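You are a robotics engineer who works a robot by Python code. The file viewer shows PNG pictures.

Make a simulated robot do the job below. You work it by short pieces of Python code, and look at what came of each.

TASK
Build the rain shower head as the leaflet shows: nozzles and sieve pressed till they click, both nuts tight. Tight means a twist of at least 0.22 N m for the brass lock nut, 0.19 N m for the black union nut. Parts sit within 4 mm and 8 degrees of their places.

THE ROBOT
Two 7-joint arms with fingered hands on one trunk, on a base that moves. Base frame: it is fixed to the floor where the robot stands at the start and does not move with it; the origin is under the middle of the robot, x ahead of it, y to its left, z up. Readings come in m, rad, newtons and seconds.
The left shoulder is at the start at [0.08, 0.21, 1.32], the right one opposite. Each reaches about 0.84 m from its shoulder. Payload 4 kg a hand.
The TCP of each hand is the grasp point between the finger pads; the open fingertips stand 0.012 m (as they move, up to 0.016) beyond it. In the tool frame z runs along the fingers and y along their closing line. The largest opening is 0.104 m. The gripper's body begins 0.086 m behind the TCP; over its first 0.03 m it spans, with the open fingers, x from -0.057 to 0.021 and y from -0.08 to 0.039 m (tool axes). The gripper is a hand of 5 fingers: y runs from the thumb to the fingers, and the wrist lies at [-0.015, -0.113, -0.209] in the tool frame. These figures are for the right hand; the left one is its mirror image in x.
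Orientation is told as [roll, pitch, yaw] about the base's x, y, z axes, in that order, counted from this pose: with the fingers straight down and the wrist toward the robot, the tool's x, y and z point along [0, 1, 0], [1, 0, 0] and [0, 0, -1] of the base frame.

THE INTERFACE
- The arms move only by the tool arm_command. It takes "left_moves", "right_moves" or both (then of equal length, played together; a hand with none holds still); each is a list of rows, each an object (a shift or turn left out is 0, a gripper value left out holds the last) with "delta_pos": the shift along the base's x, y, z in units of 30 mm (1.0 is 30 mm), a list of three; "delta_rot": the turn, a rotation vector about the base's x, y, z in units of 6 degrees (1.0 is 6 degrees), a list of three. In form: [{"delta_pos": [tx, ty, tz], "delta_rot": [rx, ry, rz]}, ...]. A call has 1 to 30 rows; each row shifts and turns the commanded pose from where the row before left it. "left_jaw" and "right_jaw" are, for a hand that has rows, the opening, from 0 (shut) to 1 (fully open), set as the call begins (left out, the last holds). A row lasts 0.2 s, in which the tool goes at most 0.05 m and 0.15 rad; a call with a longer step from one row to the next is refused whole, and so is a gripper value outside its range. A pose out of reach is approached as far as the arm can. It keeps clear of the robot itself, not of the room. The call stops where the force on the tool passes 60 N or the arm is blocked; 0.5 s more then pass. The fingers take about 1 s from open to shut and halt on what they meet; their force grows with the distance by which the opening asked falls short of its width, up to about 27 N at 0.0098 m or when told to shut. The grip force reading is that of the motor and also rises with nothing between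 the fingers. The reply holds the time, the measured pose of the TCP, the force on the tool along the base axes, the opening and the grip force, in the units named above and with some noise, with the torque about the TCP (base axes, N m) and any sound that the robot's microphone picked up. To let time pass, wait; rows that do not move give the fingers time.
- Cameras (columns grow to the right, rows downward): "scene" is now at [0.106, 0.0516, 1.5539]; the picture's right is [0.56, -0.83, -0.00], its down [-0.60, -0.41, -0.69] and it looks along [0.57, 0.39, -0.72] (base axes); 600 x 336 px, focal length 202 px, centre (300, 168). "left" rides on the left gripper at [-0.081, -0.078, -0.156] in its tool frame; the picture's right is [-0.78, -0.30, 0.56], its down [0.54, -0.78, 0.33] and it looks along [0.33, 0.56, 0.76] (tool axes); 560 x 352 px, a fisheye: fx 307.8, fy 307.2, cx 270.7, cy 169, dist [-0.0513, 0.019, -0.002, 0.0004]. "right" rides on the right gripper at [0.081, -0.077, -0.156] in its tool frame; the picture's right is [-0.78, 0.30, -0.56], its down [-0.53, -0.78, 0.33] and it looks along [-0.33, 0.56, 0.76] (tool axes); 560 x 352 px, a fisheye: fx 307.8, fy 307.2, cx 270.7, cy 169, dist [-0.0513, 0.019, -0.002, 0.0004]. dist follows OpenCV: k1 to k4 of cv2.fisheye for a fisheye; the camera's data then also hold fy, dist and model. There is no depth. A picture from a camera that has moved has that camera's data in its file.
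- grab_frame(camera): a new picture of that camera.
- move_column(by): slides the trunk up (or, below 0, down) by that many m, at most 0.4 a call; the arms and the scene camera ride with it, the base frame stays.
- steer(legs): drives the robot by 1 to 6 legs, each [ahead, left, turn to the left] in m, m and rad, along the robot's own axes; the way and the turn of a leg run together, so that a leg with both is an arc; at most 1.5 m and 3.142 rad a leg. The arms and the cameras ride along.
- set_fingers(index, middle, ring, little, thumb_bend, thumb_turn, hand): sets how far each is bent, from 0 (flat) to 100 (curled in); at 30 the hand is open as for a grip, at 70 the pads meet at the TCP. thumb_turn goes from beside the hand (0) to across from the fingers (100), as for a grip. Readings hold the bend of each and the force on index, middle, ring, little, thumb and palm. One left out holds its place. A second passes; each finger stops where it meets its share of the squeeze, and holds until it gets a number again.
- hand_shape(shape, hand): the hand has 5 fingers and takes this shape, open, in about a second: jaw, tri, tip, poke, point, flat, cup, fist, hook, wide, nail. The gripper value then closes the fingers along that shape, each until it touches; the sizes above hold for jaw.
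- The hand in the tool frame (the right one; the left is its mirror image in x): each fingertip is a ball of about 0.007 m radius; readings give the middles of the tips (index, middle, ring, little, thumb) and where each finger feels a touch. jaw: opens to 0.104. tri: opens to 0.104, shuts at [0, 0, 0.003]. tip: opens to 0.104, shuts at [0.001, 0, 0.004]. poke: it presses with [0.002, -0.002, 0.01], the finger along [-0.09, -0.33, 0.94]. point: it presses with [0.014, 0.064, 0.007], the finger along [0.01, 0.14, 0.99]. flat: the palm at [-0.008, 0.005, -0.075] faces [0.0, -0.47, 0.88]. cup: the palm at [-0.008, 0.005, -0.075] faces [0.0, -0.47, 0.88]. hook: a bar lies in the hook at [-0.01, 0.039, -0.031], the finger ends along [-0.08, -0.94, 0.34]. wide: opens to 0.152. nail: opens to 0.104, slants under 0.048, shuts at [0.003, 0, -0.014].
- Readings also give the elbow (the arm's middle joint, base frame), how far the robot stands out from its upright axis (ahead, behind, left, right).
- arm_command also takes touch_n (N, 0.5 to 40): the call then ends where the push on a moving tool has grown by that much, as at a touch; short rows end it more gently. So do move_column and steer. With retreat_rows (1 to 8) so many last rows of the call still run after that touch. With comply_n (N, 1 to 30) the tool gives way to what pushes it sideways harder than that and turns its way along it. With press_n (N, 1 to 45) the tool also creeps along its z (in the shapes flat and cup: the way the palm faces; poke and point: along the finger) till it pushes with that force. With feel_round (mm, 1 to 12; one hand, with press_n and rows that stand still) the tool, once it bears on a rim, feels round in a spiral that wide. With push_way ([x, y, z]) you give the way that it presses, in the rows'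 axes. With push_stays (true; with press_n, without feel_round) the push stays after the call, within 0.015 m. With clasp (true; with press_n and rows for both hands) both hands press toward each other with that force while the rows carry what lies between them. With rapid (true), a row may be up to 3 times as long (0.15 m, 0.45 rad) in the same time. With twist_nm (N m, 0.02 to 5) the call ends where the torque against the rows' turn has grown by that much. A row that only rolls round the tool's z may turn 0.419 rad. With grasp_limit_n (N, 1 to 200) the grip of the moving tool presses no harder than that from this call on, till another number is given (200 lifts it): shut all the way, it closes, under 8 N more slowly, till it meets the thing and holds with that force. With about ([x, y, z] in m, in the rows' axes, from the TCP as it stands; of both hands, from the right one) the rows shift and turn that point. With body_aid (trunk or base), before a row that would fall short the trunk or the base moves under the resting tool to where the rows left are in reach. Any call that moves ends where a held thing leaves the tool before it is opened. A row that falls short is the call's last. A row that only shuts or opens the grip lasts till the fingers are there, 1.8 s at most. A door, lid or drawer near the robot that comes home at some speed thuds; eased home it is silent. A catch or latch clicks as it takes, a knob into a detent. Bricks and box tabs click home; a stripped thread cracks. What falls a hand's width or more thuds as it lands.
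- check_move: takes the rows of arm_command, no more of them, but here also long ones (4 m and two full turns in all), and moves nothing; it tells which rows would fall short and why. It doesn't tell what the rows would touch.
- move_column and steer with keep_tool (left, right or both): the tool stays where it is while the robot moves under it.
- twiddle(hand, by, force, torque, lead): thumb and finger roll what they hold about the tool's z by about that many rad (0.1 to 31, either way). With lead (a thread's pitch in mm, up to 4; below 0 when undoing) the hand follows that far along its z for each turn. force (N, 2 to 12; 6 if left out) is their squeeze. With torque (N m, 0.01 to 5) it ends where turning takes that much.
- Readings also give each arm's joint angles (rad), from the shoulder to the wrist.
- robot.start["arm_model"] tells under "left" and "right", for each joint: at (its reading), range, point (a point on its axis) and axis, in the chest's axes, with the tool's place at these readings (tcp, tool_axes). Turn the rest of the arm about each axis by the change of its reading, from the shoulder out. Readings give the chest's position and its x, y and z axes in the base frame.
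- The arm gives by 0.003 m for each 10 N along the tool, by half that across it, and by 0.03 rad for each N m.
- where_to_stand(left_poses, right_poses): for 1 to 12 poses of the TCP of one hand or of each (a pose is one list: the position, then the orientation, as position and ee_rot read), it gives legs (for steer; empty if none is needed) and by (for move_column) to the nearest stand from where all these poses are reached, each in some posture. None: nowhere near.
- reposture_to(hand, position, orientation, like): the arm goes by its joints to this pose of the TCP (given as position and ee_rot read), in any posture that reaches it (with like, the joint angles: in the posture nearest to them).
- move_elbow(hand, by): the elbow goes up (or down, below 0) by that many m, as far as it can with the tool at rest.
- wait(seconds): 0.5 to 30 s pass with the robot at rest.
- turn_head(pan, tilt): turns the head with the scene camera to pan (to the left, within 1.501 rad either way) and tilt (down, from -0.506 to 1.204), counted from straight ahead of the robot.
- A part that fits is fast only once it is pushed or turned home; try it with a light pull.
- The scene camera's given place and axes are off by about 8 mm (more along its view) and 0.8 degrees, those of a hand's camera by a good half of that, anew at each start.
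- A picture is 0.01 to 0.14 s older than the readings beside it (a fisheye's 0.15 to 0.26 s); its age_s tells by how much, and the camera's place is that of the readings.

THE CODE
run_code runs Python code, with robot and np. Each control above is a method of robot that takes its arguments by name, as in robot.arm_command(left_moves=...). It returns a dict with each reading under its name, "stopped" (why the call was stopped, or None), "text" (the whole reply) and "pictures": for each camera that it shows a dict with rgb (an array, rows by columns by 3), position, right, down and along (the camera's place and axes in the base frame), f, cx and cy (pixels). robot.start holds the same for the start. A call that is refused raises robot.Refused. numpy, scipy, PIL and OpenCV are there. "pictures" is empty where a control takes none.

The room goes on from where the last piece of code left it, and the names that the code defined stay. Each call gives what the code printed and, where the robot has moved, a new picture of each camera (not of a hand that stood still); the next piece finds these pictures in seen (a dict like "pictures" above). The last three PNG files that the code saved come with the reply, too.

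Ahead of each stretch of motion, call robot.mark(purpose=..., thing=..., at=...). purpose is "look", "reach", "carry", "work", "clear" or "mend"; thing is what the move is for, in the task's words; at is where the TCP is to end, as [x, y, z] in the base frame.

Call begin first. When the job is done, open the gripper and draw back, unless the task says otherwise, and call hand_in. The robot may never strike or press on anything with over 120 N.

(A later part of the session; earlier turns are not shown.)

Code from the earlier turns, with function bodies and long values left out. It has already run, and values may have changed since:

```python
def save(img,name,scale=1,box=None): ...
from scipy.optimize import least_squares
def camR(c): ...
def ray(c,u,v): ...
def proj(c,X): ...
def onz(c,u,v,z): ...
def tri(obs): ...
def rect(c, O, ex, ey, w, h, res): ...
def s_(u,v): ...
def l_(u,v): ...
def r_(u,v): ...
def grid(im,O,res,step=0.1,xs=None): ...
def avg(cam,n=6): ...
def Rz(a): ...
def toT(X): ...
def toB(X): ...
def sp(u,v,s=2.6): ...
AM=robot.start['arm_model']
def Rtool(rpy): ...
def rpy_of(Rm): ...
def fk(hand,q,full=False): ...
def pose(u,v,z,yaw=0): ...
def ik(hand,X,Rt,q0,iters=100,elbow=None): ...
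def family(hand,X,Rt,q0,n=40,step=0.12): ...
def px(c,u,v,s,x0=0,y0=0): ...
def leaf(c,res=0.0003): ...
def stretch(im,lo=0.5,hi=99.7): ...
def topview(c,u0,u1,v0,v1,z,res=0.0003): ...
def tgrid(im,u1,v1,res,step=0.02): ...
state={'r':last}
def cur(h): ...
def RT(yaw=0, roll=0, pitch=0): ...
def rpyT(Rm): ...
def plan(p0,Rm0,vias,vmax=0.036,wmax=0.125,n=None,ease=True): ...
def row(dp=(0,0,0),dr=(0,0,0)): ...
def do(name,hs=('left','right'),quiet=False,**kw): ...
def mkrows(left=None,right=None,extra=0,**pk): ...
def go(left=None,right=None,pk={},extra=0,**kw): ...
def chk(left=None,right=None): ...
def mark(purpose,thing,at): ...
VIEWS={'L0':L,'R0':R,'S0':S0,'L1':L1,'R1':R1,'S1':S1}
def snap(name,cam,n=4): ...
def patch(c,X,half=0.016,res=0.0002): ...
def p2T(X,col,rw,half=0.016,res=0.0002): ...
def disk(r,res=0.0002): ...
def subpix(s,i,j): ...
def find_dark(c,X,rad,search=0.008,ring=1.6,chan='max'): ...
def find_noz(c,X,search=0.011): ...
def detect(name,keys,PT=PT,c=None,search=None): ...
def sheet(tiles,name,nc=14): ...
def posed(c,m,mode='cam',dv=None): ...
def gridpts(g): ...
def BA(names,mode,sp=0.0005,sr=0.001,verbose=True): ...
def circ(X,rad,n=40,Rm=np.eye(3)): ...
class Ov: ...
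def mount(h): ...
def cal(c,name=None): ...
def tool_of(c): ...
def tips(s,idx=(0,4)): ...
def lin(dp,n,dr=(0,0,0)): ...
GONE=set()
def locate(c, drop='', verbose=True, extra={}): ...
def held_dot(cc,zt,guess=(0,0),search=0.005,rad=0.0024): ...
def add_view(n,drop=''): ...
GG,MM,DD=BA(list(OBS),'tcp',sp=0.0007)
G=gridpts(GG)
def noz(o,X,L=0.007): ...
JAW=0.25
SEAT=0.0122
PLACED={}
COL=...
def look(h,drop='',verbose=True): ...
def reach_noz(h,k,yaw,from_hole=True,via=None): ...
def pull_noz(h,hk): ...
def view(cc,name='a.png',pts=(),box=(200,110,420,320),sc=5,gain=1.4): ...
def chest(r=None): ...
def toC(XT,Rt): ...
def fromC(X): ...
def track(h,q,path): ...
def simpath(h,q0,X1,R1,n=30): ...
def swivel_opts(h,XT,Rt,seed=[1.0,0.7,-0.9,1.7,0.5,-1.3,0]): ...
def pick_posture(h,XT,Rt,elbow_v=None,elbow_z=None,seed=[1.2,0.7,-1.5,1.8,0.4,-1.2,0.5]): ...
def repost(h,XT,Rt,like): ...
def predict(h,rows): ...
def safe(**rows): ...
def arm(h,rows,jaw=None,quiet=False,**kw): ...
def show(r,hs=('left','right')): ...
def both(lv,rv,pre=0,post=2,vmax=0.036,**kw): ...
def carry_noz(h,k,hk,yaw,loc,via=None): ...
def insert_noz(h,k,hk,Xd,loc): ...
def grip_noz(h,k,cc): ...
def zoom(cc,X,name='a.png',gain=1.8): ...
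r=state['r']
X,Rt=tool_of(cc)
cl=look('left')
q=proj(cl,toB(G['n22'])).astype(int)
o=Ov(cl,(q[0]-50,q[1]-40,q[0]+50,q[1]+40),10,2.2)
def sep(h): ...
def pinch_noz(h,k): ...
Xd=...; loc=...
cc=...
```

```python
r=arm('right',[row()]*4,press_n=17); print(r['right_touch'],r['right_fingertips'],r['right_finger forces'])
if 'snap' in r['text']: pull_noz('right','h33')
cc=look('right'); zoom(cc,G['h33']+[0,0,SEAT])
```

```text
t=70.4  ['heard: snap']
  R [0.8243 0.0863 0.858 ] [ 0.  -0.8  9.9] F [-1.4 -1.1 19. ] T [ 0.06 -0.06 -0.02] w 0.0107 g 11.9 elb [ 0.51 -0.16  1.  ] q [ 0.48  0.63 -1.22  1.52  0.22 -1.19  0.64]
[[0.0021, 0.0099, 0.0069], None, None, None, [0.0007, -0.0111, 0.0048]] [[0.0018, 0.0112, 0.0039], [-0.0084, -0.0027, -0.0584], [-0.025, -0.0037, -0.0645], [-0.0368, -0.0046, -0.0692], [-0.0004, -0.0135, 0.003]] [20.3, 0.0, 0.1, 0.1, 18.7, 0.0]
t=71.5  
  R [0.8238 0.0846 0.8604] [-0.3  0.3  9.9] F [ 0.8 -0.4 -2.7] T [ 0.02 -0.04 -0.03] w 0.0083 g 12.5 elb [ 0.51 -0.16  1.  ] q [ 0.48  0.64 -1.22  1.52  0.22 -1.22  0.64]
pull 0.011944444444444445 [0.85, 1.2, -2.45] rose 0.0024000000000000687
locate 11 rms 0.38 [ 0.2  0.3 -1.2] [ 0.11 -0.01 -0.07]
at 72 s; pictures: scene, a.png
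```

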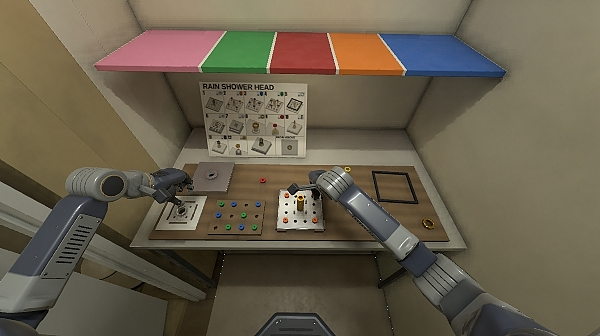

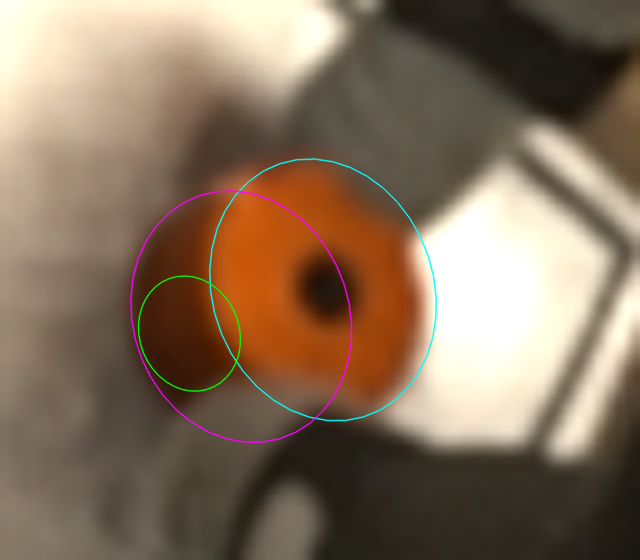

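```python
def insert_noz(h,k,hk,Xd,loc):
    Hh=G[hk]; d=Hh+[0,0,SEAT+0.007]-Xd
    assert np.hypot(d[0],d[1])<0.004
    mark('work',COL[k]+' nozzle',Hh+[0,0,SEAT+loc[2]])
    r=arm(h,[row([d[0],d[1],-0.001])]+lin([0,0,d[2]+0.001],2)+[row()],touch_n=5)
    if r['stopped']: return False
    cc=look(h,hk); X,Rt=tool_of(cc); d=(Hh-(X+Rt@loc))*[1,1,0]; print('residual',d)
    if np.linalg.norm(d)>0.0035: return False
    r=arm(h,[row(d)]+[row()]*5,press_n=16); print(r[h+'_touch'])
    if 'snap' not in r['text']: print('NO SNAP'); return False
    return pull_noz(h,hk)
def pull_noz(h,hk):
    r=state['r']; z0=r[h+'_position'][2]; up=(max(r[h+'_wrist_force'][2],0)+2.3)/1.85*0.001
    r=arm(h,lin([0,0,up],2)+[row()]*2); print('pull',up,r[h+'_mean force'],'rose',r[h+'_position'][2]-z0)
    PLACED['p'+hk[1:]]=G[hk]+[0,0,SEAT]; GONE.add(hk); return True
def simseq(h,seq):
    q=np.array(state['r'][h+'_joint angles']); rg=np.array(AM[h]['range'])
    for X,Rm in seq:
        Q=simpath(h,q,*toC(np.array(X),Rm),n=25); q=Q[-1]
        print(np.round(X,3),round(rpyT(Rm)[2]),'margin %.2f'%np.minimum(Q-rg[:,0],rg[:,1]-Q).min(),q.round(2),fromC(fk(h,q,True)[2][3]).round(2))
up=np.array([0,0,0.013])
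simseq('right',[(G['n23'],RT(30)),(G['h23']+up,RT(35)),(G['n02'],RT(10)),(G['h02']+up,RT(-48))])
cc=reach_noz('right','n23',30,via=[([0.823,0.09,0.925],RT(10)),([0.826,0.165,0.95],RT(18)),([0.805,0.245,0.925],RT(27))])
loc=grip_noz('right','n23',cc)
cc,Xd,loc=carry_noz('right','n23','h23',35,loc,via=[([0.795,0.245,0.93],RT(31)),([0.808,0.16,0.956],RT(33)),([0.795,0.088,0.94],RT(35))]); zoom(cc,Xd,'b.png')
```

```text
[0.784 0.281 0.853] 30 margin 0.79 [-0.09  0.82 -1.18  1.23  0.33 -1.09  0.72] [ 0.58 -0.07  1.04]
[0.791 0.086 0.858] 35 margin 0.91 [ 0.68  0.65 -1.35  1.59  0.56 -1.07  0.13] [ 0.49 -0.2   1.01]
[0.7   0.322 0.853] 10 margin 0.57 [-0.38  0.76 -1.12  1.27  0.06 -1.44  1.27] [ 0.56 -0.01  1.03]
[0.726 0.117 0.858] -48 margin 0.05 [-0.09  0.55 -0.99  1.47 -0.19 -1.96  1.74] [ 0.52 -0.07  0.99]
t=75.4  
  R [0.7839 0.2819 0.8676] [ 0.1  0.2 30. ] F [-0.8 -0.1  0.3] T [0.03 0.03 0.02] w 0.0263 g 0.0 elb [ 0.58 -0.07  1.04] q [-0.08  0.82 -1.16  1.26  0.34 -1.13  0.71]
locate 10 rms 0.14 [-1.1  0.9 -0.3] [-0.27 -0.21 -0.03]
tool [0.7828 0.2828 0.8673] to nozzle [ 0.0015 -0.0019 -0.014 ]
t=77.9  
  R [0.7849 0.2792 0.8551] [ 0.2  0.2 29.9] F [1.4 0.6 0.5] T [ 0.01 -0.03 -0.01] w 0.0123 g 12.1 elb [ 0.58 -0.07  1.04] q [-0.08  0.81 -1.16  1.25  0.33 -1.1   0.7 ]
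[[0.0001, 0.0088, 0.0046], None, None, None, [0.0001, -0.0084, 0.003]]
locate 10 rms 0.11 [-0.8  0.6  1.6] [-0.28 -0.15  0.07]
in hand [0.0009 0.0006 0.0034] 15.43028492318327 0.026221556017902523
t=81.1  
  R [0.7905 0.0842 0.8762] [ 0.3 -0.1 35. ] F [-0.4 -0.1  0.5] T [0.04 0.02 0.01] w 0.0123 g 12.1 elb [ 0.49 -0.18  1.  ] q [ 0.67  0.62 -1.26  1.63  0.56 -1.15  0.08]
[[0.0013, 0.0096, 0.0037], None, None, None, [0.0007, -0.0078, 0.0025]]
locate 10 rms 0.24 [ 0.5 -0.4  0.1] [-0.06  0.03  0.14]
in hand [0.0009 0.0009 0.0034] 27.842982442251838 to hole [-0.0003  0.0011 -0.0283]
at 81 s; pictures: scene, right, b.png
```

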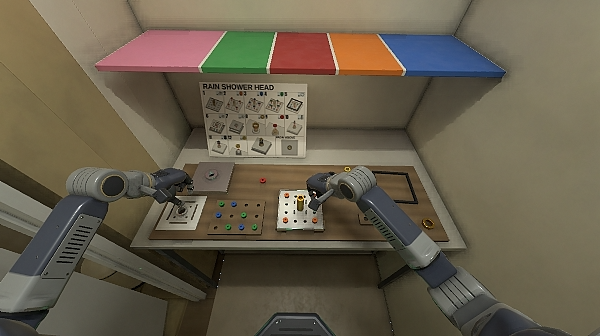

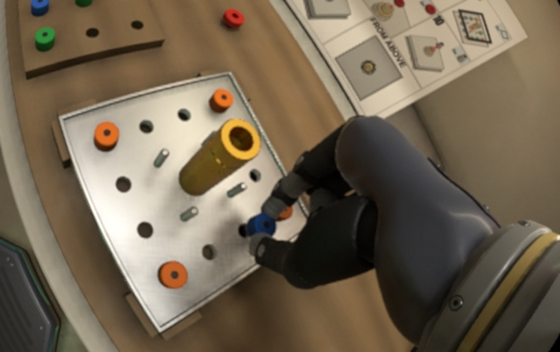

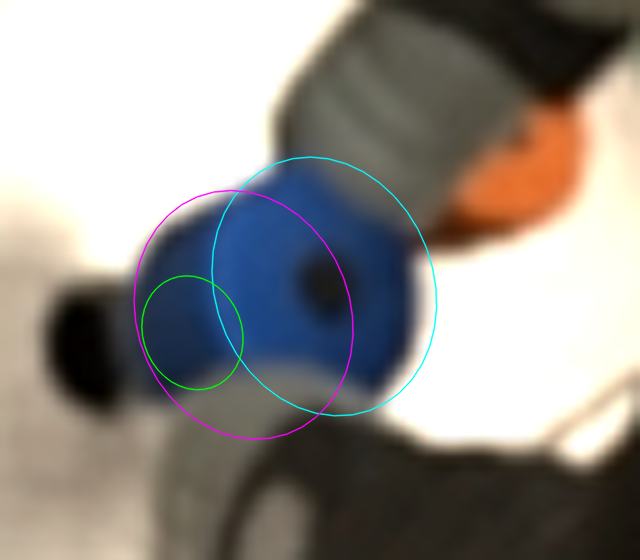

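```python
ok=insert_noz('right','n23','h23',Xd,loc); print(ok)
cc=look('right'); zoom(cc,G['h23']+[0,0,SEAT])
for yaw in (-48,-40):
  for m,qq,e in swivel_opts('right',G['h02']+up,RT(yaw),seed=[-0.09,0.55,-0.99,1.47,-0.19,-1.9,1.74])[::5]: print(yaw,'%.2f'%m,qq.round(2),fromC(e).round(2))
```

```text
t=82.3  
  R [0.7904 0.085  0.8668] [ 0.3 -0.1 35. ] F [0.9 0.8 1.8] T [0.   0.03 0.  ] w 0.0117 g 11.6 elb [ 0.48 -0.18  1.  ] q [ 0.66  0.6  -1.27  1.61  0.55 -1.13  0.07]
locate 11 rms 0.28 [0.8 0.4 0.3] [-0.03  0.02  0.04]
residual [-0.0005 -0.0005 -0.    ]
t=83.8  ['heard: snap']
  R [0.7918 0.0866 0.8583] [ 0.3 -0.6 35.1] F [-1.3 -1.6 15.7] T [-0.    0.12 -0.02] w 0.0118 g 12.3 elb [ 0.48 -0.18  0.99] q [ 0.67  0.58 -1.27  1.6   0.53 -1.1   0.05]
[[0.0019, 0.01, 0.0056], None, None, None, [0.0023, -0.0118, 0.0067]]
t=84.7  
  R [0.7913 0.0857 0.8598] [ 0.1 -0.5 35.2] F [ 2.8 -0.4 -0.4] T [-0.01 -0.04  0.  ] w 0.0113 g 11.8 elb [ 0.48 -0.18  1.  ] q [ 0.68  0.58 -1.27  1.61  0.53 -1.11  0.06]
pull 0.00972972972972973 [2.18, -0.63, -0.08] rose 0.0015000000000000568
True
locate 11 rms 0.27 [-0.3 -0.4 -0.3] [-0.05  0.06  0.04]
-48 0.12 [ 0.08  1.   -1.64  1.47  0.51 -1.88  2.23] [ 0.62 -0.11  1.09]
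-48 0.05 [ 0.07  0.81 -1.42  1.47  0.23 -1.95  2.04] [ 0.58 -0.1   1.04]
-48 0.04 [-0.    0.64 -1.17  1.47 -0.03 -1.97  1.85] [ 0.54 -0.09  1.  ]
-48 0.05 [-0.09  0.55 -0.98  1.47 -0.19 -1.96  1.74] [ 0.52 -0.07  0.99]
-48 0.09 [-0.28  0.45 -0.67  1.47 -0.39 -1.92  1.6 ] [ 0.48 -0.05  0.97]
-48 0.19 [-0.21  1.64 -2.37  1.48  1.34 -1.32  2.64] [ 0.66 -0.02  1.28]
-48 0.21 [-0.84  0.39  0.11  1.47 -0.71 -1.8   1.39] [0.43 0.   0.96]
-48 0.31 [-1.17  0.43  0.56  1.47 -0.88 -1.7   1.29] [0.4  0.04 0.97]
-48 0.38 [-1.49  0.61  1.1   1.47 -1.14 -1.5   1.17] [0.36 0.1  1.  ]
-40 0.18 [ 0.13  1.01 -1.68  1.54  0.47 -1.82  2.13] [ 0.62 -0.12  1.09]
-40 0.26 [ 0.1   1.15 -1.82  1.54  0.64 -1.75  2.25] [ 0.64 -0.12  1.13]
-40 0.10 [ 0.07  0.62 -1.23  1.54 -0.06 -1.9   1.73] [ 0.53 -0.1   1.  ]
-40 0.47 [-0.01  1.42 -2.09  1.54  0.96 -1.53  2.46] [ 0.67 -0.08  1.21]
-40 0.33 [-0.1   1.55 -2.24  1.54  1.11 -1.4   2.54] [ 0.67 -0.05  1.25]
-40 0.22 [-0.53  0.35 -0.28  1.54 -0.56 -1.78  1.35] [ 0.44 -0.03  0.96]
-40 0.09 [-0.25  1.7  -2.48  1.54  1.32 -1.2   2.62] [ 0.66 -0.01  1.3 ]
-40 0.38 [-1.22  0.39  0.62  1.54 -0.85 -1.62  1.16] [0.39 0.03 0.96]
-40 0.32 [-1.55  0.58  1.16  1.54 -1.09 -1.43  1.03] [0.35 0.09 0.99]
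at 85 s; pictures: scene, right, a.png
```

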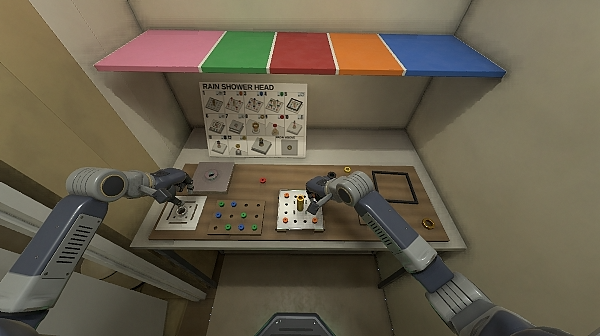

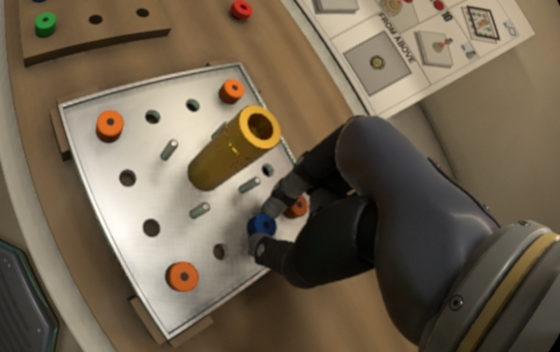

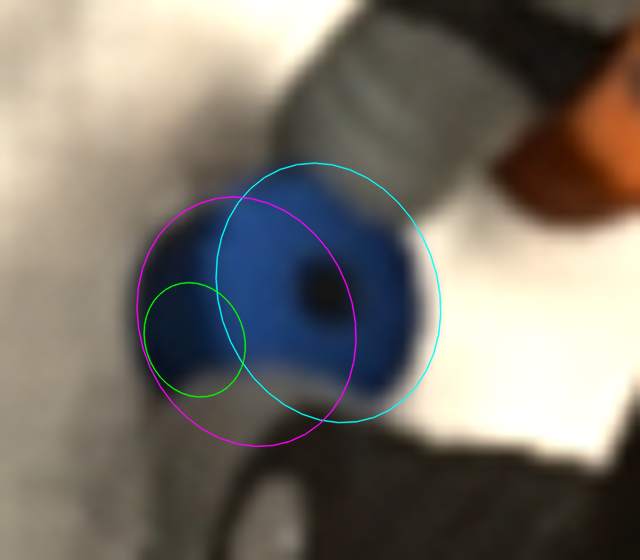

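```python
cc=reach_noz('right','n02',10,via=[([0.787,0.085,0.925],RT(33)),([0.745,0.15,0.95],RT(25)),([0.707,0.265,0.92],RT(14))])
loc=grip_noz('right','n02',cc)
p,Rm=cur('right'); e=G['h02']+[0,0,0.03]
via=[([0.70,0.29,0.894],RT(0)),([0.702,0.17,0.897],RT(-35)),([0.715,0.122,0.895],RT(-45))]
rows=plan(p,Rm,[(p+[0,0,0.018],None)]+via+[(e+[0,0,0.012],RT(-45)),(e,RT(-45))],vmax=0.032)
print(robot.check_move(right_moves=rows)['text']);Q,E,m=predict('right',rows);print(m,Q[-1],Q[:,5].min())
```

```text
t=88.7  
  R [0.6996 0.3234 0.867 ] [-0.1  0.2 10.1] F [ 0.4 -1.1  0.3] T [ 0.01 -0.01 -0.01] w 0.0232 g 0.1 elb [ 0.57 -0.01  1.03] q [-0.37  0.78 -1.13  1.31  0.09 -1.48  1.26]
locate 4 rms 0.10 [-1.1 -0.6  1.2] [ 0.02 -0.04 -0.06]
tool [0.6985 0.3228 0.8682] to nozzle [ 0.0013 -0.001  -0.0148]
t=91.1  
  R [0.7006 0.3207 0.8549] [-0.1  0.2 10.1] F [ 0.6 -0.5 -0.8] T [-0.02  0.01  0.04] w 0.0102 g 12.5 elb [ 0.56 -0.01  1.03] q [-0.37  0.76 -1.14  1.29  0.07 -1.45  1.27]
[[0.0002, 0.0079, 0.0038], None, None, None, [-0.0004, -0.009, 0.0032]]
locate 4 rms 0.08 [-0.5  0.5  0.9] [ 0.   -0.03 -0.01]
in hand [ 0.001  -0.0012  0.0025] 14.401504621904808 0.024929099462275003
every row is in reach
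right fingertips at the last pose, as now bent (base frame): [[0.628, 0.396, 0.871], [0.61, 0.392, 0.928], [0.601, 0.379, 0.936], [0.596, 0.369, 0.942], [0.604, 0.404, 0.872]]
0.0 [-0.1654  0.4927 -0.8234  1.5433 -0.3103 -1.9622  1.5882] -2.00713
at 91 s; pictures: scene, right
```

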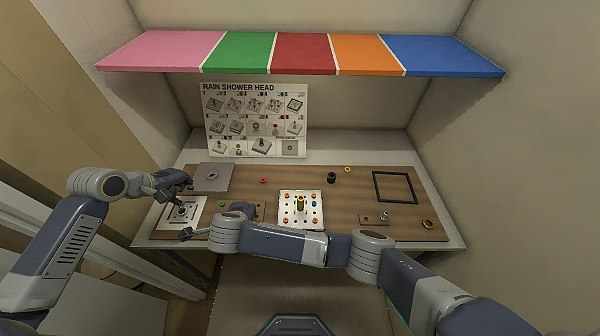

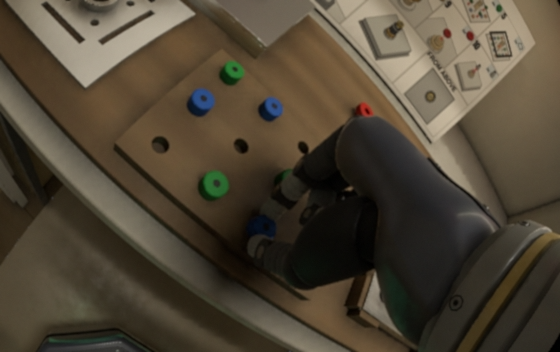

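```python
via=[([0.70,0.29,0.892],RT(2)),([0.704,0.17,0.894],RT(-26)),([0.718,0.123,0.892],RT(-38))]
cc,Xd,loc=carry_noz('right','n02','h02',-43,loc,via=via); zoom(cc,Xd,'b.png')
```

```text
t=93.6  
  R [0.7236 0.1147 0.8757] [  0.    0.1 -43.2] F [ 0.  -0.4 -0.2] T [-0.03  0.    0.  ] w 0.0103 g 12.5 elb [ 0.52 -0.08  0.99] q [-0.01  0.56 -1.06  1.57 -0.17 -1.97  1.66]
[[0.0002, 0.007, 0.004], None, None, None, [0.0002, -0.0092, 0.0032]]
locate 11 rms 0.27 [ 2.  -0.5  1.7] [ 0.28  0.48 -0.  ]
in hand [ 0.0008 -0.0009  0.0025] 21.996611602420113 to hole [ 0.001   0.0018 -0.0303]
at 94 s; pictures: scene, right, b.png
```

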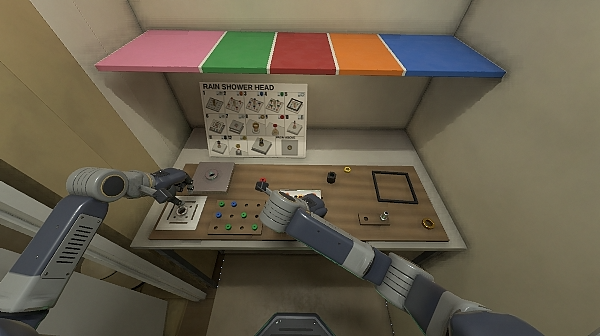

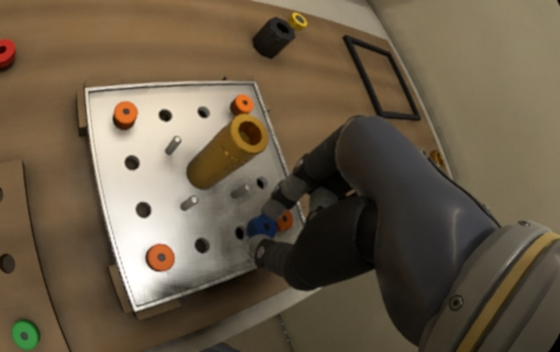

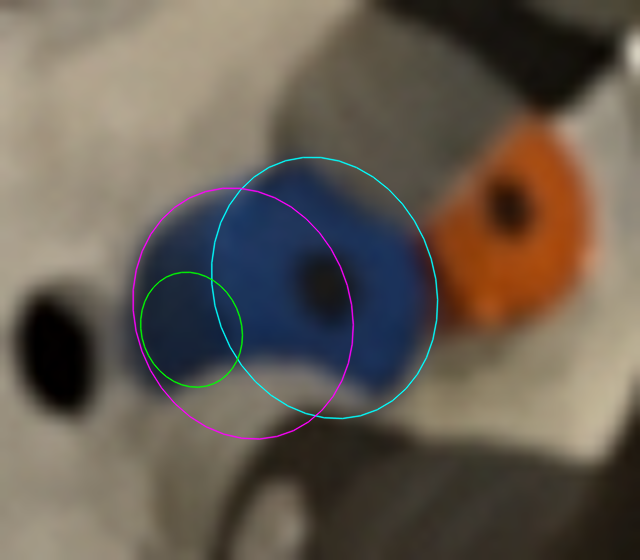

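```python
ok=insert_noz('right','n02','h02',Xd,loc); print(ok)
cc=look('right'); zoom(cc,G['h02']+[0,0,SEAT])
simseq('left',[(G['n10'],RT(10)),(G['h10']+up,RT(32)),(G['n21'],RT(-15)),(G['h31']+up,RT(-55)),(G['n20'],RT(-15)),(G['h20']+up,RT(-35)),(G['n01'],RT(10)),(G['h01']+up,RT(43))])
```

```text
t=94.6  
  R [0.726  0.1169 0.8645] [  0.1   0.1 -43.1] F [-0.  -1.5  2.8] T [-0.03 -0.02  0.04] w 0.0104 g 12.0 elb [ 0.52 -0.08  0.99] q [-0.02  0.55 -1.06  1.54 -0.18 -1.94  1.68]
locate 10 rms 0.21 [ 1.2 -0.5  3.6] [ 0.34  0.68 -0.06]
residual [-0.0005 -0.0003 -0.    ]
t=96.1  ['heard: snap']
  R [0.7273 0.1166 0.8583] [  0.3  -0.5 -43.3] F [-3.7 -2.6 17.5] T [-0.08 -0.08 -0.02] w 0.0113 g 12.6 elb [ 0.51 -0.08  0.99] q [-0.02  0.54 -1.06  1.52 -0.19 -1.92  1.68]
[[0.0022, 0.0098, 0.0079], None, None, None, [0.0001, -0.0099, 0.0034]]
t=97.0  
  R [0.7261 0.1168 0.8611] [ -0.2   0.2 -43.2] F [ 0.6 -1.8 -3.4] T [ 0.01 -0.   -0.03] w 0.0106 g 12.7 elb [ 0.51 -0.08  0.99] q [-0.02  0.54 -1.05  1.53 -0.18 -1.93  1.68]
pull 0.010702702702702701 [1.55, -1.24, -3.26] rose 0.0028000000000000247
True
locate 9 rms 0.23 [ 1.1 -0.6 -1.3] [ 0.25 -0.06  0.12]
[0.741 0.406 0.853] 10 margin 0.32 [ 1.54  0.48 -1.71  1.87  0.19 -1.2   0.49] [0.35 0.49 0.98]
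[0.758 0.182 0.858] 32 margin 0.26 [ 0.14  0.57 -1.15  1.54 -0.13 -1.75  1.49] [0.52 0.39 0.99]
[0.783 0.365 0.853] -15 margin 0.29 [ 1.23  0.61 -1.5   1.7   0.56 -1.07  0.1 ] [0.41 0.52 1.  ]
[0.822 0.151 0.858] -55 margin 0.66 [ 0.46  0.88 -1.35  1.3   1.   -0.93 -0.24] [0.56 0.47 1.06]
[0.783 0.407 0.853] -15 margin 0.55 [ 1.32  0.66 -1.49  1.66  0.67 -1.04 -0.02] [0.39 0.53 1.01]
[0.79  0.182 0.858] -35 margin 0.57 [ 0.63  0.7  -1.4   1.57  0.56 -1.05  0.22] [0.51 0.48 1.02]
[0.699 0.364 0.853] 10 margin 0.15 [ 1.72  0.48 -2.04  2.01  0.05 -1.24  0.66] [0.33 0.5  0.99]
[0.726 0.149 0.858] 43 margin 0.17 [ 1.66 -0.58 -2.12  1.46 -1.09 -1.5   1.15] [0.36 0.2  0.99]
at 97 s; pictures: scene, right, a.png
```

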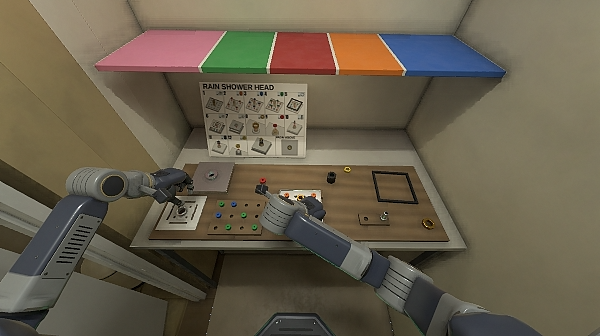

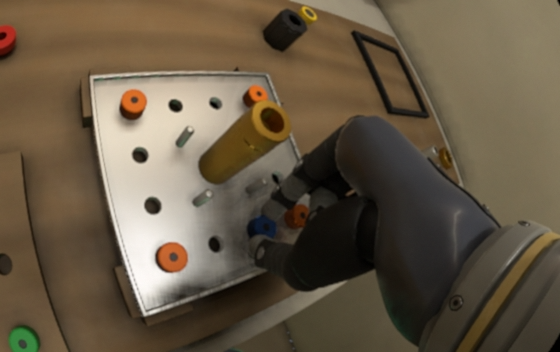

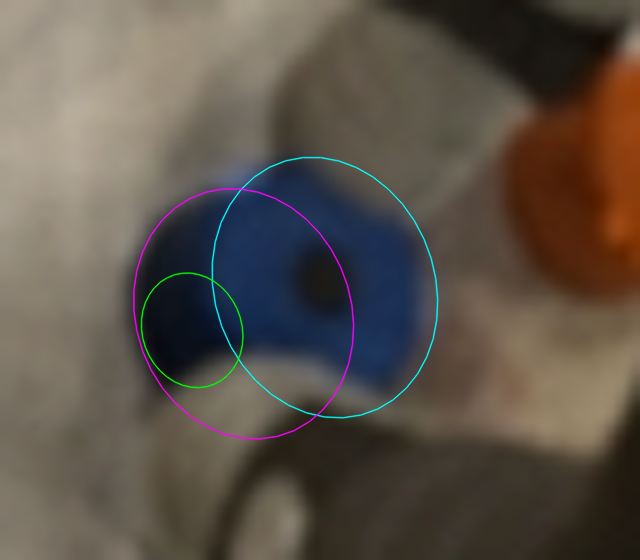

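```python
simseq('left',[(G['n10'],RT(-10)),(G['h10']+up,RT(32)),(G['n21'],RT(-20)),(G['h31']+up,RT(-55)),(G['n01'],RT(-35)),(G['h20']+up,RT(-35)),(G['n20'],RT(0)),(G['h01']+up,RT(43))])
simseq('right',[([0.70,0.05,0.90],RT(-30)),([0.74,-0.04,0.95],RT(30))])
```

```text
[0.741 0.406 0.853] -10 margin 0.31 [ 1.56  0.61 -1.69  1.82  0.55 -1.06  0.09] [0.35 0.53 1.01]
[0.758 0.182 0.858] 32 margin 0.26 [ 0.13  0.56 -1.13  1.54 -0.14 -1.75  1.48] [0.52 0.39 0.99]
[0.783 0.365 0.853] -20 margin 0.29 [ 1.23  0.61 -1.46  1.67  0.64 -1.07 -0.04] [0.41 0.52 1.  ]
[0.822 0.151 0.858] -55 margin 0.67 [ 0.45  0.86 -1.32  1.3   0.98 -0.95 -0.26] [0.56 0.47 1.05]
[0.699 0.364 0.853] -35 margin 0.22 [ 1.65  0.65 -1.79  1.87  0.86 -1.07 -0.37] [0.33 0.54 1.01]
[0.79  0.182 0.858] -35 margin 0.25 [ 0.62  0.66 -1.34  1.57  0.54 -1.07  0.18] [0.5  0.47 1.01]
[0.783 0.407 0.853] 0 margin 0.59 [ 1.27  0.47 -1.38  1.72  0.35 -1.15  0.2 ] [0.39 0.49 0.98]
[0.726 0.149 0.858] 43 margin 0.08 [-0.1   0.59 -1.04  1.46 -0.14 -1.92  1.73] [0.53 0.35 0.99]
[0.7  0.05 0.9 ] -30 margin 0.08 [ 0.45  0.36 -1.26  1.92 -0.3  -1.86  1.23] [ 0.45 -0.13  0.97]
[ 0.74 -0.04  0.95] 30 margin 0.18 [ 1.12  0.6  -1.23  1.97  0.72 -1.44 -0.1 ] [ 0.42 -0.22  1.  ]
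at 97 s; pictures: none, as the robot has not moved
```

```python
RWAIT=np.array([0.77,-0.04,0.955])
mark('clear','blue nozzle',RWAIT)
r=arm('right',[row([0,0,-0.002])],jaw=JAW,quiet=True)
pl=cur('left')[0]; pr=cur('right')[0]; N=G['n10']
mark('reach','blue nozzle',N+[0,0,0.0022])
rv=[(pr+[0,0,0.02],None),(pr+[-0.008,-0.03,0.042],RT(-33)),([0.735,0.01,0.935],RT(0)),(RWAIT,RT(40))]
lv=[([N[0],N[1]+0.01,0.895],RT(-10)),([N[0],N[1],0.8675],RT(-10))]
r=both(lv,rv)
cc=look('left');print(N-tool_of(cc)[0])
loc=grip_noz('left','n10',cc)
cc,Xd,loc=carry_noz('left','n10','h10',32,loc); zoom(cc,Xd,'b.png')
```

```text
t=102.1  
  L [0.7416 0.4062 0.8678] [-0.1  0.1 -9.8] F [0.  0.  0.2] T [-0.01 -0.02  0.  ] w 0.0268 g 0.1 elb [0.35 0.54 1.01] q [ 1.54  0.65 -1.67  1.86  0.58 -1.09  0.13]
  R [ 0.7697 -0.0377  0.9531] [-0.   0.1 40. ] F [ 0.1  0.2 -0.6] T [-0.03  0.01  0.03] w 0.0263 g 0.0 elb [ 0.45 -0.24  1.02] q [ 1.01  0.71 -1.15  1.81  0.91 -1.4  -0.27]
locate 7 rms 0.23 [ 0.5 -0.1 -1.2] [-0.06 -0.01 -0.09]
[-0.0014  0.0002 -0.0132]
t=104.1  
  L [0.7419 0.4048 0.8563] [-0.1  0.1 -9.9] F [ 1.5 -0.1  0.8] T [-0.05 -0.03 -0.02] w 0.0136 g 12.4 elb [0.35 0.53 1.01] q [ 1.56  0.63 -1.7   1.84  0.56 -1.06  0.12]
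[[-0.0011, 0.0083, 0.0038], None, None, None, [-0.0002, -0.0094, 0.0026]]
locate 4 rms 0.06 [-0.9  1.5 -0.3] [ 0.02 -0.02 -0.03]
in hand [-0.0001 -0.0014  0.0026] 43.4147266729576 0.025413972534808486
t=107.3  
  L [0.7556 0.1833 0.8762] [ 0.4 -0.2 31.7] F [ 0.7  0.3 -0.4] T [-0.01  0.    0.04] w 0.0121 g 12.2 elb [0.53 0.4  1.  ] q [ 0.15  0.61 -1.17  1.58 -0.1  -1.81  1.48]
[[-0.0013, 0.0079, 0.0045], None, None, None, [-0.001, -0.0085, 0.0028]]
locate 11 rms 0.36 [ 2.2  0.5 -1. ] [0.13 0.23 0.21]
in hand [-0.0003 -0.0016  0.0026] 25.753407749912327 to hole [ 0.0011 -0.0011 -0.0279]
at 107 s; pictures: scene, right, left, b.png
```

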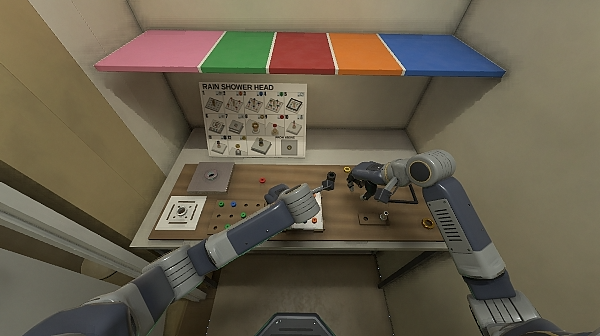

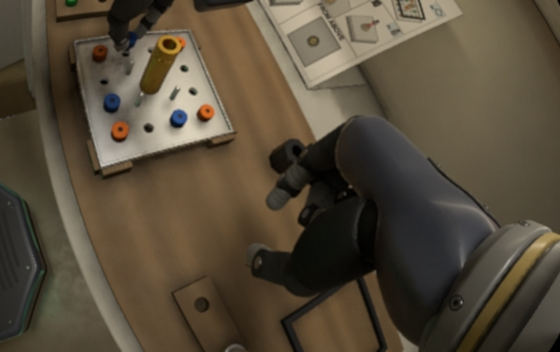

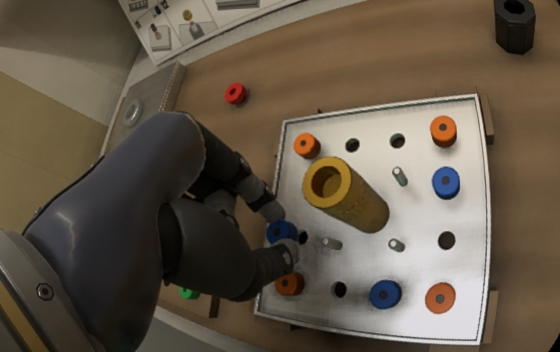

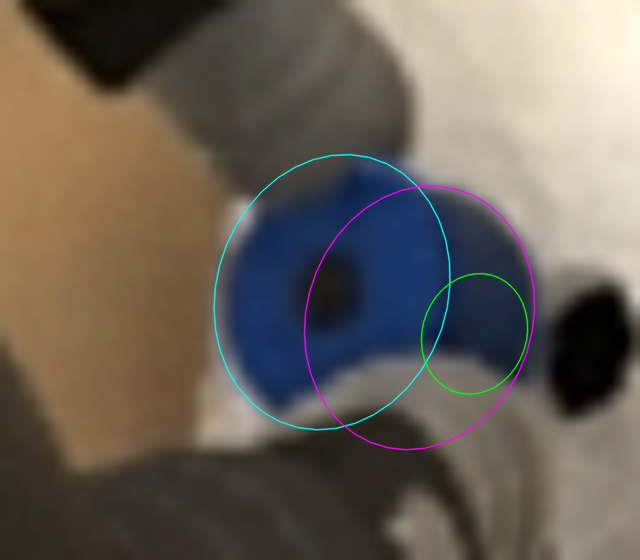

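```python
def pull_noz(h,hk):
    r=state['r']; z0=r[h+'_position'][2]; up=(max(r[h+'_wrist_force'][2],0)+1.8)/1.9*0.001
    r=arm(h,lin([0,0,up],2)+[row()]*2); print('pull',up,r[h+'_mean force'],'rose',r[h+'_position'][2]-z0)
    PLACED['p'+hk[1:]]=G[hk]+[0,0,SEAT]; GONE.add(hk); return True
ok=insert_noz('left','n10','h10',Xd,loc); print(ok)
cc=look('left'); zoom(cc,G['h10']+[0,0,SEAT])
if ok:
    cc=reach_noz('left','n21',-20)
    loc=grip_noz('left','n21',cc)
    cc,Xd,loc=carry_noz('left','n21','h31',-55,loc,via=[([0.795,0.335,0.893],RT(-25)),([0.824,0.19,0.895],RT(-52))]); zoom(cc,Xd,'b.png')
```

```text
t=109.1  
  L [0.7588 0.1822 0.8658] [ 0.3 -0.3 31.7] F [ 0.7 -0.5  2.8] T [-0.01 -0.01  0.03] w 0.0121 g 12.1 elb [0.52 0.4  1.  ] q [ 0.15  0.6  -1.17  1.56 -0.11 -1.78  1.49]
locate 11 rms 0.35 [0.6 0.2 0.1] [0.15 0.37 0.02]
residual [-0.0005  0.0003 -0.    ]
t=110.4  ['heard: snap']
  L [0.7592 0.1825 0.8578] [-0.1 -0.7 31.5] F [-1.9  0.4 14.8] T [-0.05 -0.03  0.03] w 0.0122 g 11.8 elb [0.52 0.39 0.99] q [ 0.16  0.58 -1.18  1.54 -0.13 -1.75  1.49]
[[-0.0021, 0.0084, 0.0059], None, None, None, [-0.0022, -0.0113, 0.0037]]
t=111.3  
  L [0.7585 0.1825 0.8586] [ 0.3 -0.2 31.6] F [-0.7 -0.4 -1.4] T [-0.02 -0.    0.03] w 0.0114 g 11.7 elb [0.52 0.39 1.  ] q [ 0.15  0.58 -1.17  1.55 -0.12 -1.76  1.49]
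pull 0.00873684210526316 [-0.43, 0.28, -0.47] rose 0.0008000000000000229
True
locate 11 rms 0.39 [0.5 0.7 0.3] [0.16 0.39 0.19]
t=115.9  
  L [0.7832 0.3666 0.8688] [ -0.2  -0.1 -19.4] F [-0.   0.2 -1. ] T [ 0.02 -0.05  0.01] w 0.0263 g 0.0 elb [0.41 0.53 1.01] q [ 1.23  0.64 -1.45  1.72  0.65 -1.11  0.  ]
locate 9 rms 0.23 [ 0.7 -0.3 -0.4] [-0.14  0.06 -0.07]
tool [0.7839 0.3663 0.8684] to nozzle [-0.0007 -0.0015 -0.015 ]
t=118.5  
  L [0.7833 0.3644 0.8563] [ -0.1   0.1 -19.9] F [ 0.5 -1.  -0.1] T [-0.03  0.   -0.02] w 0.0111 g 12.0 elb [0.41 0.52 1.  ] q [ 1.24  0.62 -1.47  1.69  0.64 -1.08 -0.02]
[[-0.0001, 0.007, 0.0043], None, None, None, [0.0007, -0.0088, 0.0029]]
locate 7 rms 0.21 [ 0.4  0.1 -0.8] [-0.3   0.13  0.09]
in hand [ 0.0007 -0.0022  0.0022] 41.55477411618495 0.026783577057592586
t=121.0  
  L [0.8229 0.148  0.8733] [  0.1  -0.2 -54.8] F [ 0.1 -0.4  0.3] T [-0.02 -0.   -0.02] w 0.0113 g 11.8 elb [0.56 0.47 1.05] q [ 0.45  0.87 -1.3   1.35  0.96 -0.99 -0.22]
[[-0.0006, 0.0064, 0.0044], None, None, None, [0.0001, -0.0086, 0.0019]]
locate 10 rms 0.37 [ 1.4 -1.3 -0.6] [0.04 0.01 0.04]
in hand [ 0.0004 -0.0024  0.0022] 29.233407017006623 to hole [-0.0012  0.0017 -0.0259]
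at 121 s; pictures: scene, left, a.png, b.png
```

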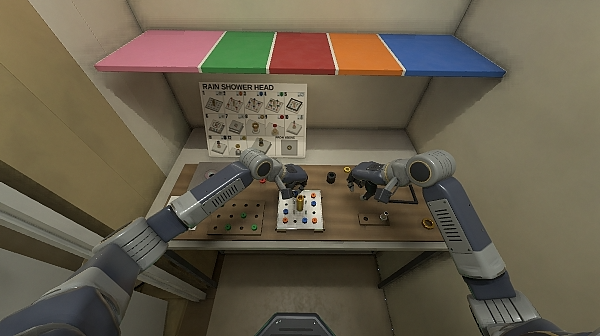

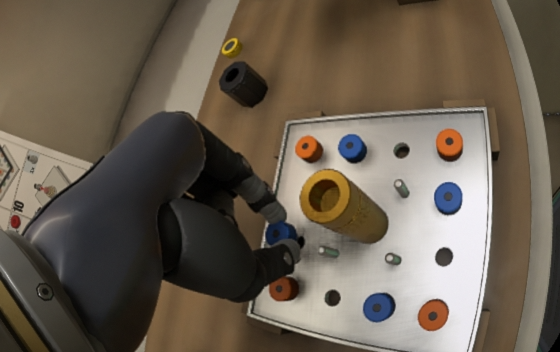

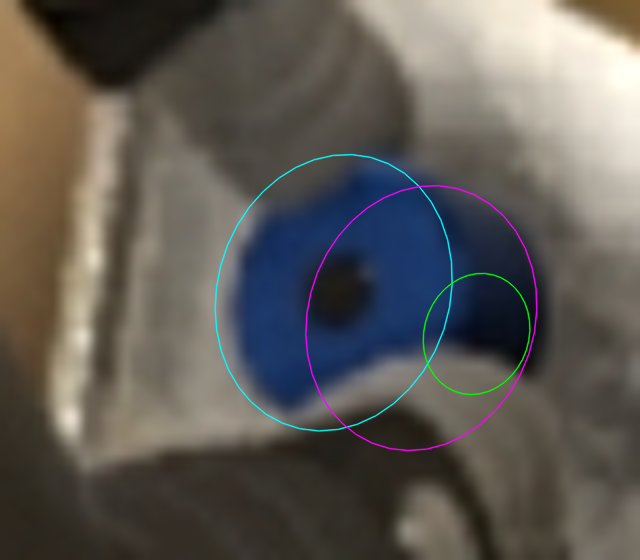

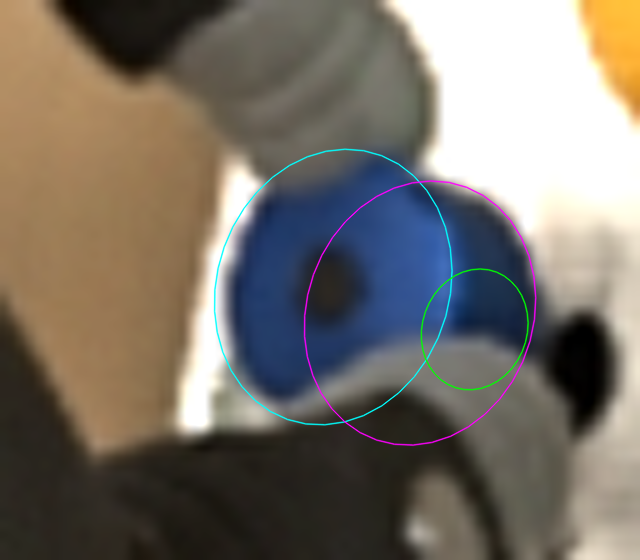

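```python
ok=insert_noz('left','n21','h31',Xd,loc); print(ok)
cc=look('left'); zoom(cc,G['h31']+[0,0,SEAT])
if ok:
    cc=reach_noz('left','n01',-35,via=[([0.824,0.185,0.89],RT(-54)),([0.79,0.26,0.892],RT(-46))])
    loc=grip_noz('left','n01',cc)
    cc,Xd,loc=carry_noz('left','n01','h20',-35,loc,via=[([0.712,0.335,0.893],RT(-35)),([0.785,0.21,0.895],RT(-35))]); zoom(cc,Xd,'b.png')
```

```text
t=122.1  
  L [0.8193 0.1503 0.8681] [  0.1  -0.2 -54.8] F [ 0.3 -1.1  0.7] T [0.   0.   0.03] w 0.0113 g 12.4 elb [0.56 0.47 1.05] q [ 0.46  0.86 -1.3   1.35  0.96 -0.98 -0.23]
locate 1 rms 0.02 [ 2.  -0.7  0.3] [-0.01 -0.    0.01]
residual [ 0.0018 -0.0012 -0.    ]
t=123.5  ['heard: snap']
  L [0.8215 0.1484 0.8582] [  0.2  -0.7 -54.7] F [-2.1  2.5 16.3] T [-0.06  0.01  0.04] w 0.0119 g 11.8 elb [0.56 0.46 1.05] q [ 0.45  0.84 -1.3   1.31  0.96 -0.95 -0.25]
[[-0.0016, 0.0085, 0.0075], None, None, None, [-0.0007, -0.0095, 0.0026]]
t=124.4  
  L [0.8222 0.1477 0.8589] [  0.1  -0.1 -54.7] F [-0.4 -0.1 -3.1] T [-0.01  0.01  0.  ] w 0.0115 g 11.8 elb [0.56 0.47 1.05] q [ 0.45  0.85 -1.3   1.32  0.95 -0.96 -0.24]
pull 0.009526315789473685 [0.12, -0.39, -2.2] rose 0.0007000000000000339
True
locate 10 rms 0.42 [ 1.5  0.6 -0.4] [-0.03  0.05  0.25]
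t=128.0  
  L [0.6985 0.3633 0.8702] [ -0.3   0.  -35.4] F [-0.5  0.4  0.4] T [ 0.01 -0.01 -0.02] w 0.0272 g 0.0 elb [0.33 0.52 1.  ] q [ 1.65  0.6  -1.72  1.92  0.85 -1.17 -0.4 ]
locate 7 rms 0.21 [-0.1  0.6 -0.2] [-0.01  0.05 -0.09]
tool [0.6984 0.3639 0.87  ] to nozzle [ 0.0009 -0.0001 -0.0167]
t=130.4  
  L [0.6992 0.3635 0.8547] [ -0.3  -0.1 -35.4] F [0.1 1.4 3.4] T [-0.01 -0.04  0.03] w 0.0119 g 11.8 elb [0.33 0.52 1.  ] q [ 1.67  0.58 -1.76  1.88  0.84 -1.13 -0.43]
[[-0.0023, 0.01, 0.0062], None, None, None, [-0.0002, -0.008, 0.0025]]
locate 3 rms 0.09 [ 1.4 -0.   0.6] [ 0.08  0.1  -0.05]
in hand [-0.0005 -0.0011  0.002 ] 26.22781469890765 0.025028983199482956
t=132.8  
  L [0.7904 0.1832 0.8743] [  0.4   0.1 -34.8] F [ 0.2  0.5 -0.2] T [ 0.01 -0.01  0.01] w 0.0114 g 12.1 elb [0.51 0.47 1.02] q [ 0.61  0.68 -1.32  1.61  0.54 -1.12  0.2 ]
[[-0.002, 0.0093, 0.0042], None, None, None, [-0.001, -0.0075, 0.0029]]
locate 10 rms 0.37 [ 2.2 -0.5 -0.7] [0.05 0.08 0.37]
in hand [-0.0012 -0.0008  0.002 ] 24.86965460402993 to hole [-0.0017 -0.0001 -0.027 ]
at 133 s; pictures: scene, left, a.png, b.png
```

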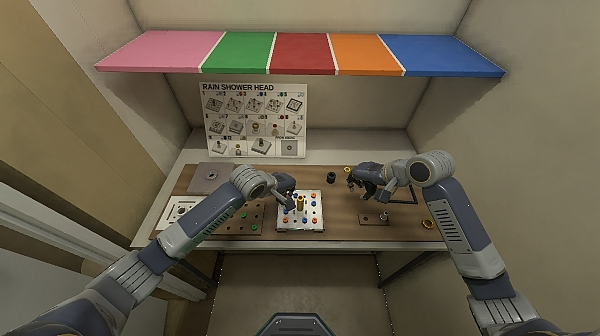

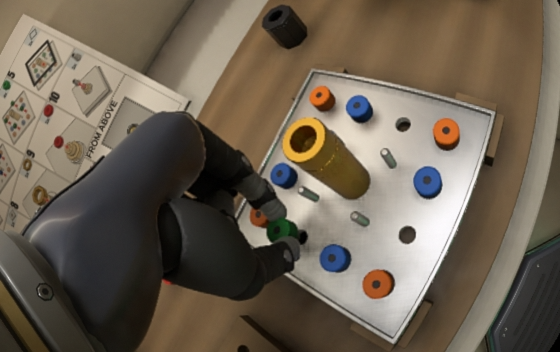

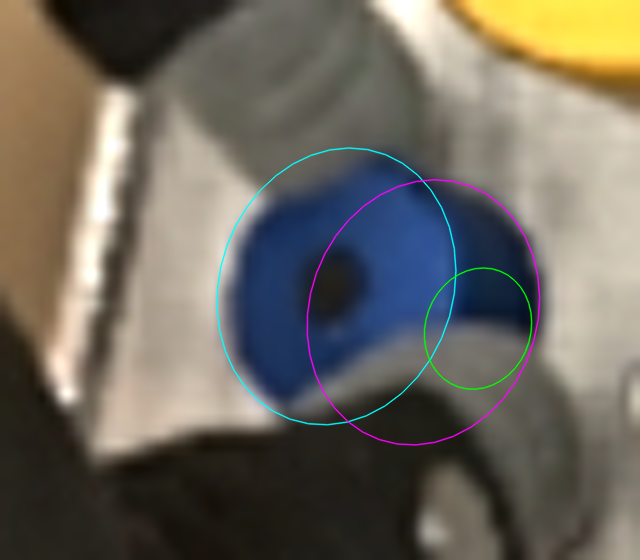

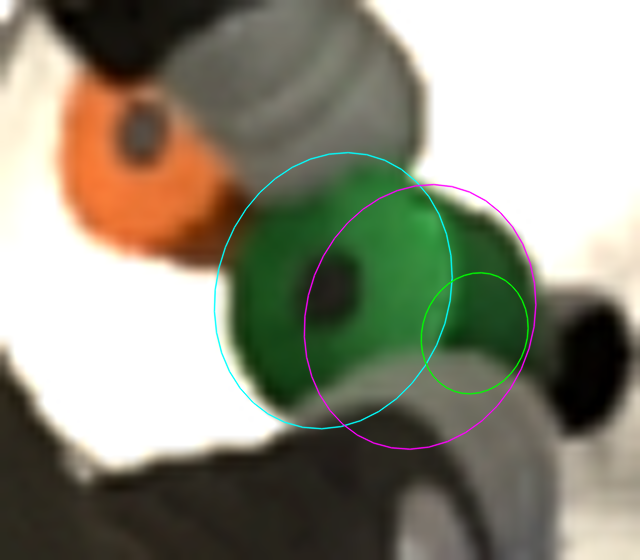

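```python
def feats(cc,allp,search,tol):
    ob={}
    for k,X0 in allp.items():
        q=proj(cc,toB(X0))
        if not(8<q[0]<551 and 8<q[1]<343): continue
        dot=k[0] in 'np'
        X,sc,im,_=find_dark(cc,X0,0.0024,search,1.8) if dot else find_dark(cc,X0,0.0048 if k[0]=='h' else 0.005,search)
        if np.linalg.norm(X-X0)<tol and sc>(22 if dot else 50 if k[0]=='h' else 25): ob[k]=(X0,proj(cc,toB(X)),X-X0)
    return ob
def locate(c,drop='',verbose=True,extra={},ret=False):
    cc=cal(c); allp={k:v for k,v in {**G,**extra}.items() if k not in GONE and k not in drop.split()}
    Xt=np.array(c['r'][c['cam']+'_position']); off=np.array(cc['position'])-Xt
    mk=lambda dv:posed(c,MM[c['cam']],'tcp',np.r_[dv[:3]+np.cross(dv[3:],off),dv[3:]])
    for it,(search,tol) in enumerate(((0.0058,0.0056),(0.003,0.0018),(0.003,0.001))):
        ob=feats(cc,allp,search,tol)
        if it==0 and len(ob)>2:
            D=np.array([v[2] for v in ob.values()]); nb=(np.linalg.norm(D[:,None]-D[None],axis=2)<0.002); keep=nb[nb.sum(1).argmax()]
            ob={k:v for (k,v),kp in zip(ob.items(),keep) if kp}
        if len(ob)<2: print('locate: no features'); return cal(c)
        XX=toB(np.array([v[0] for v in ob.values()]));UV=np.array([v[1] for v in ob.values()])
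        f=lambda dv:np.r_[((proj(mk(dv),XX)-UV)/0.25).ravel(),dv/([0.001]*3+[0.003]*3)]
        s=least_squares(f,np.zeros(6),x_scale=1e-3,loss='soft_l1');cc=mk(s.x)
    if verbose: print('locate',len(ob),'rms %.2f'%np.sqrt(((proj(cc,XX)-UV)**2).mean()),(toT(s.x[:3])*1000).round(1),np.degrees(toT(s.x[3:])).round(2))
    return (cc,ob) if ret else cc
print([ (k,np.round(toT(v['r'][v['cam']+'_position']),3).tolist()) for k,v in list(VIEWS.items())[-14:]])
cN=VIEWS[list(VIEWS)[-1]]
for dz in (0.010,0.011,0.012,0.013):
    c_,ob=locate(cN,'h20',True,{k:G['h'+k[1:]]+[0,0,dz] for k in PLACED},True)
print({k:(v[2][:2]*1000).round(1).tolist() for k,v in feats(locate(cN,'h20',False,PLACED),{**PLACED,**{k:G[k] for k in G if k not in GONE}},0.003,0.003).items()})
```

```text
[('R133', [0.726, 0.117, 0.861]), ('L134', [0.742, 0.406, 0.868]), ('L135', [0.742, 0.405, 0.856]), ('L136', [0.756, 0.183, 0.876]), ('L137', [0.759, 0.182, 0.866]), ('L138', [0.758, 0.182, 0.859]), ('L139', [0.783, 0.367, 0.869]), ('L140', [0.783, 0.364, 0.856]), ('L141', [0.823, 0.148, 0.873]), ('L142', [0.819, 0.15, 0.868]), ('L143', [0.822, 0.148, 0.859]), ('L144', [0.698, 0.363, 0.87]), ('L145', [0.699, 0.364, 0.855]), ('L146', [0.79, 0.183, 0.874])]
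locate 10 rms 0.47 [ 2.3 -0.6 -2.7] [-0.04  0.09  0.27]
locate 10 rms 0.38 [ 2.3 -0.6 -1.7] [-0.03  0.09  0.26]
locate 10 rms 0.34 [ 2.2 -0.6 -0.7] [0.03 0.12 0.27]
locate 10 rms 0.38 [ 2.2 -0.5  0.3] [0.09 0.15 0.28]
{'p00': [0.1, 0.2], 'p30': [-0.0, 0.4], 'p03': [-0.2, -0.0], 'p33': [0.5, -0.3], 'p23': [-0.4, 0.5], 'p02': [0.1, 0.2], 'p10': [-0.1, -0.4], 'p31': [-0.0, -0.2], 'h01': [-0.0, -0.2], 'h13': [0.1, -0.0], 'h20': [-0.4, -0.7]}
at 133 s; pictures: none, as the robot has not moved
```

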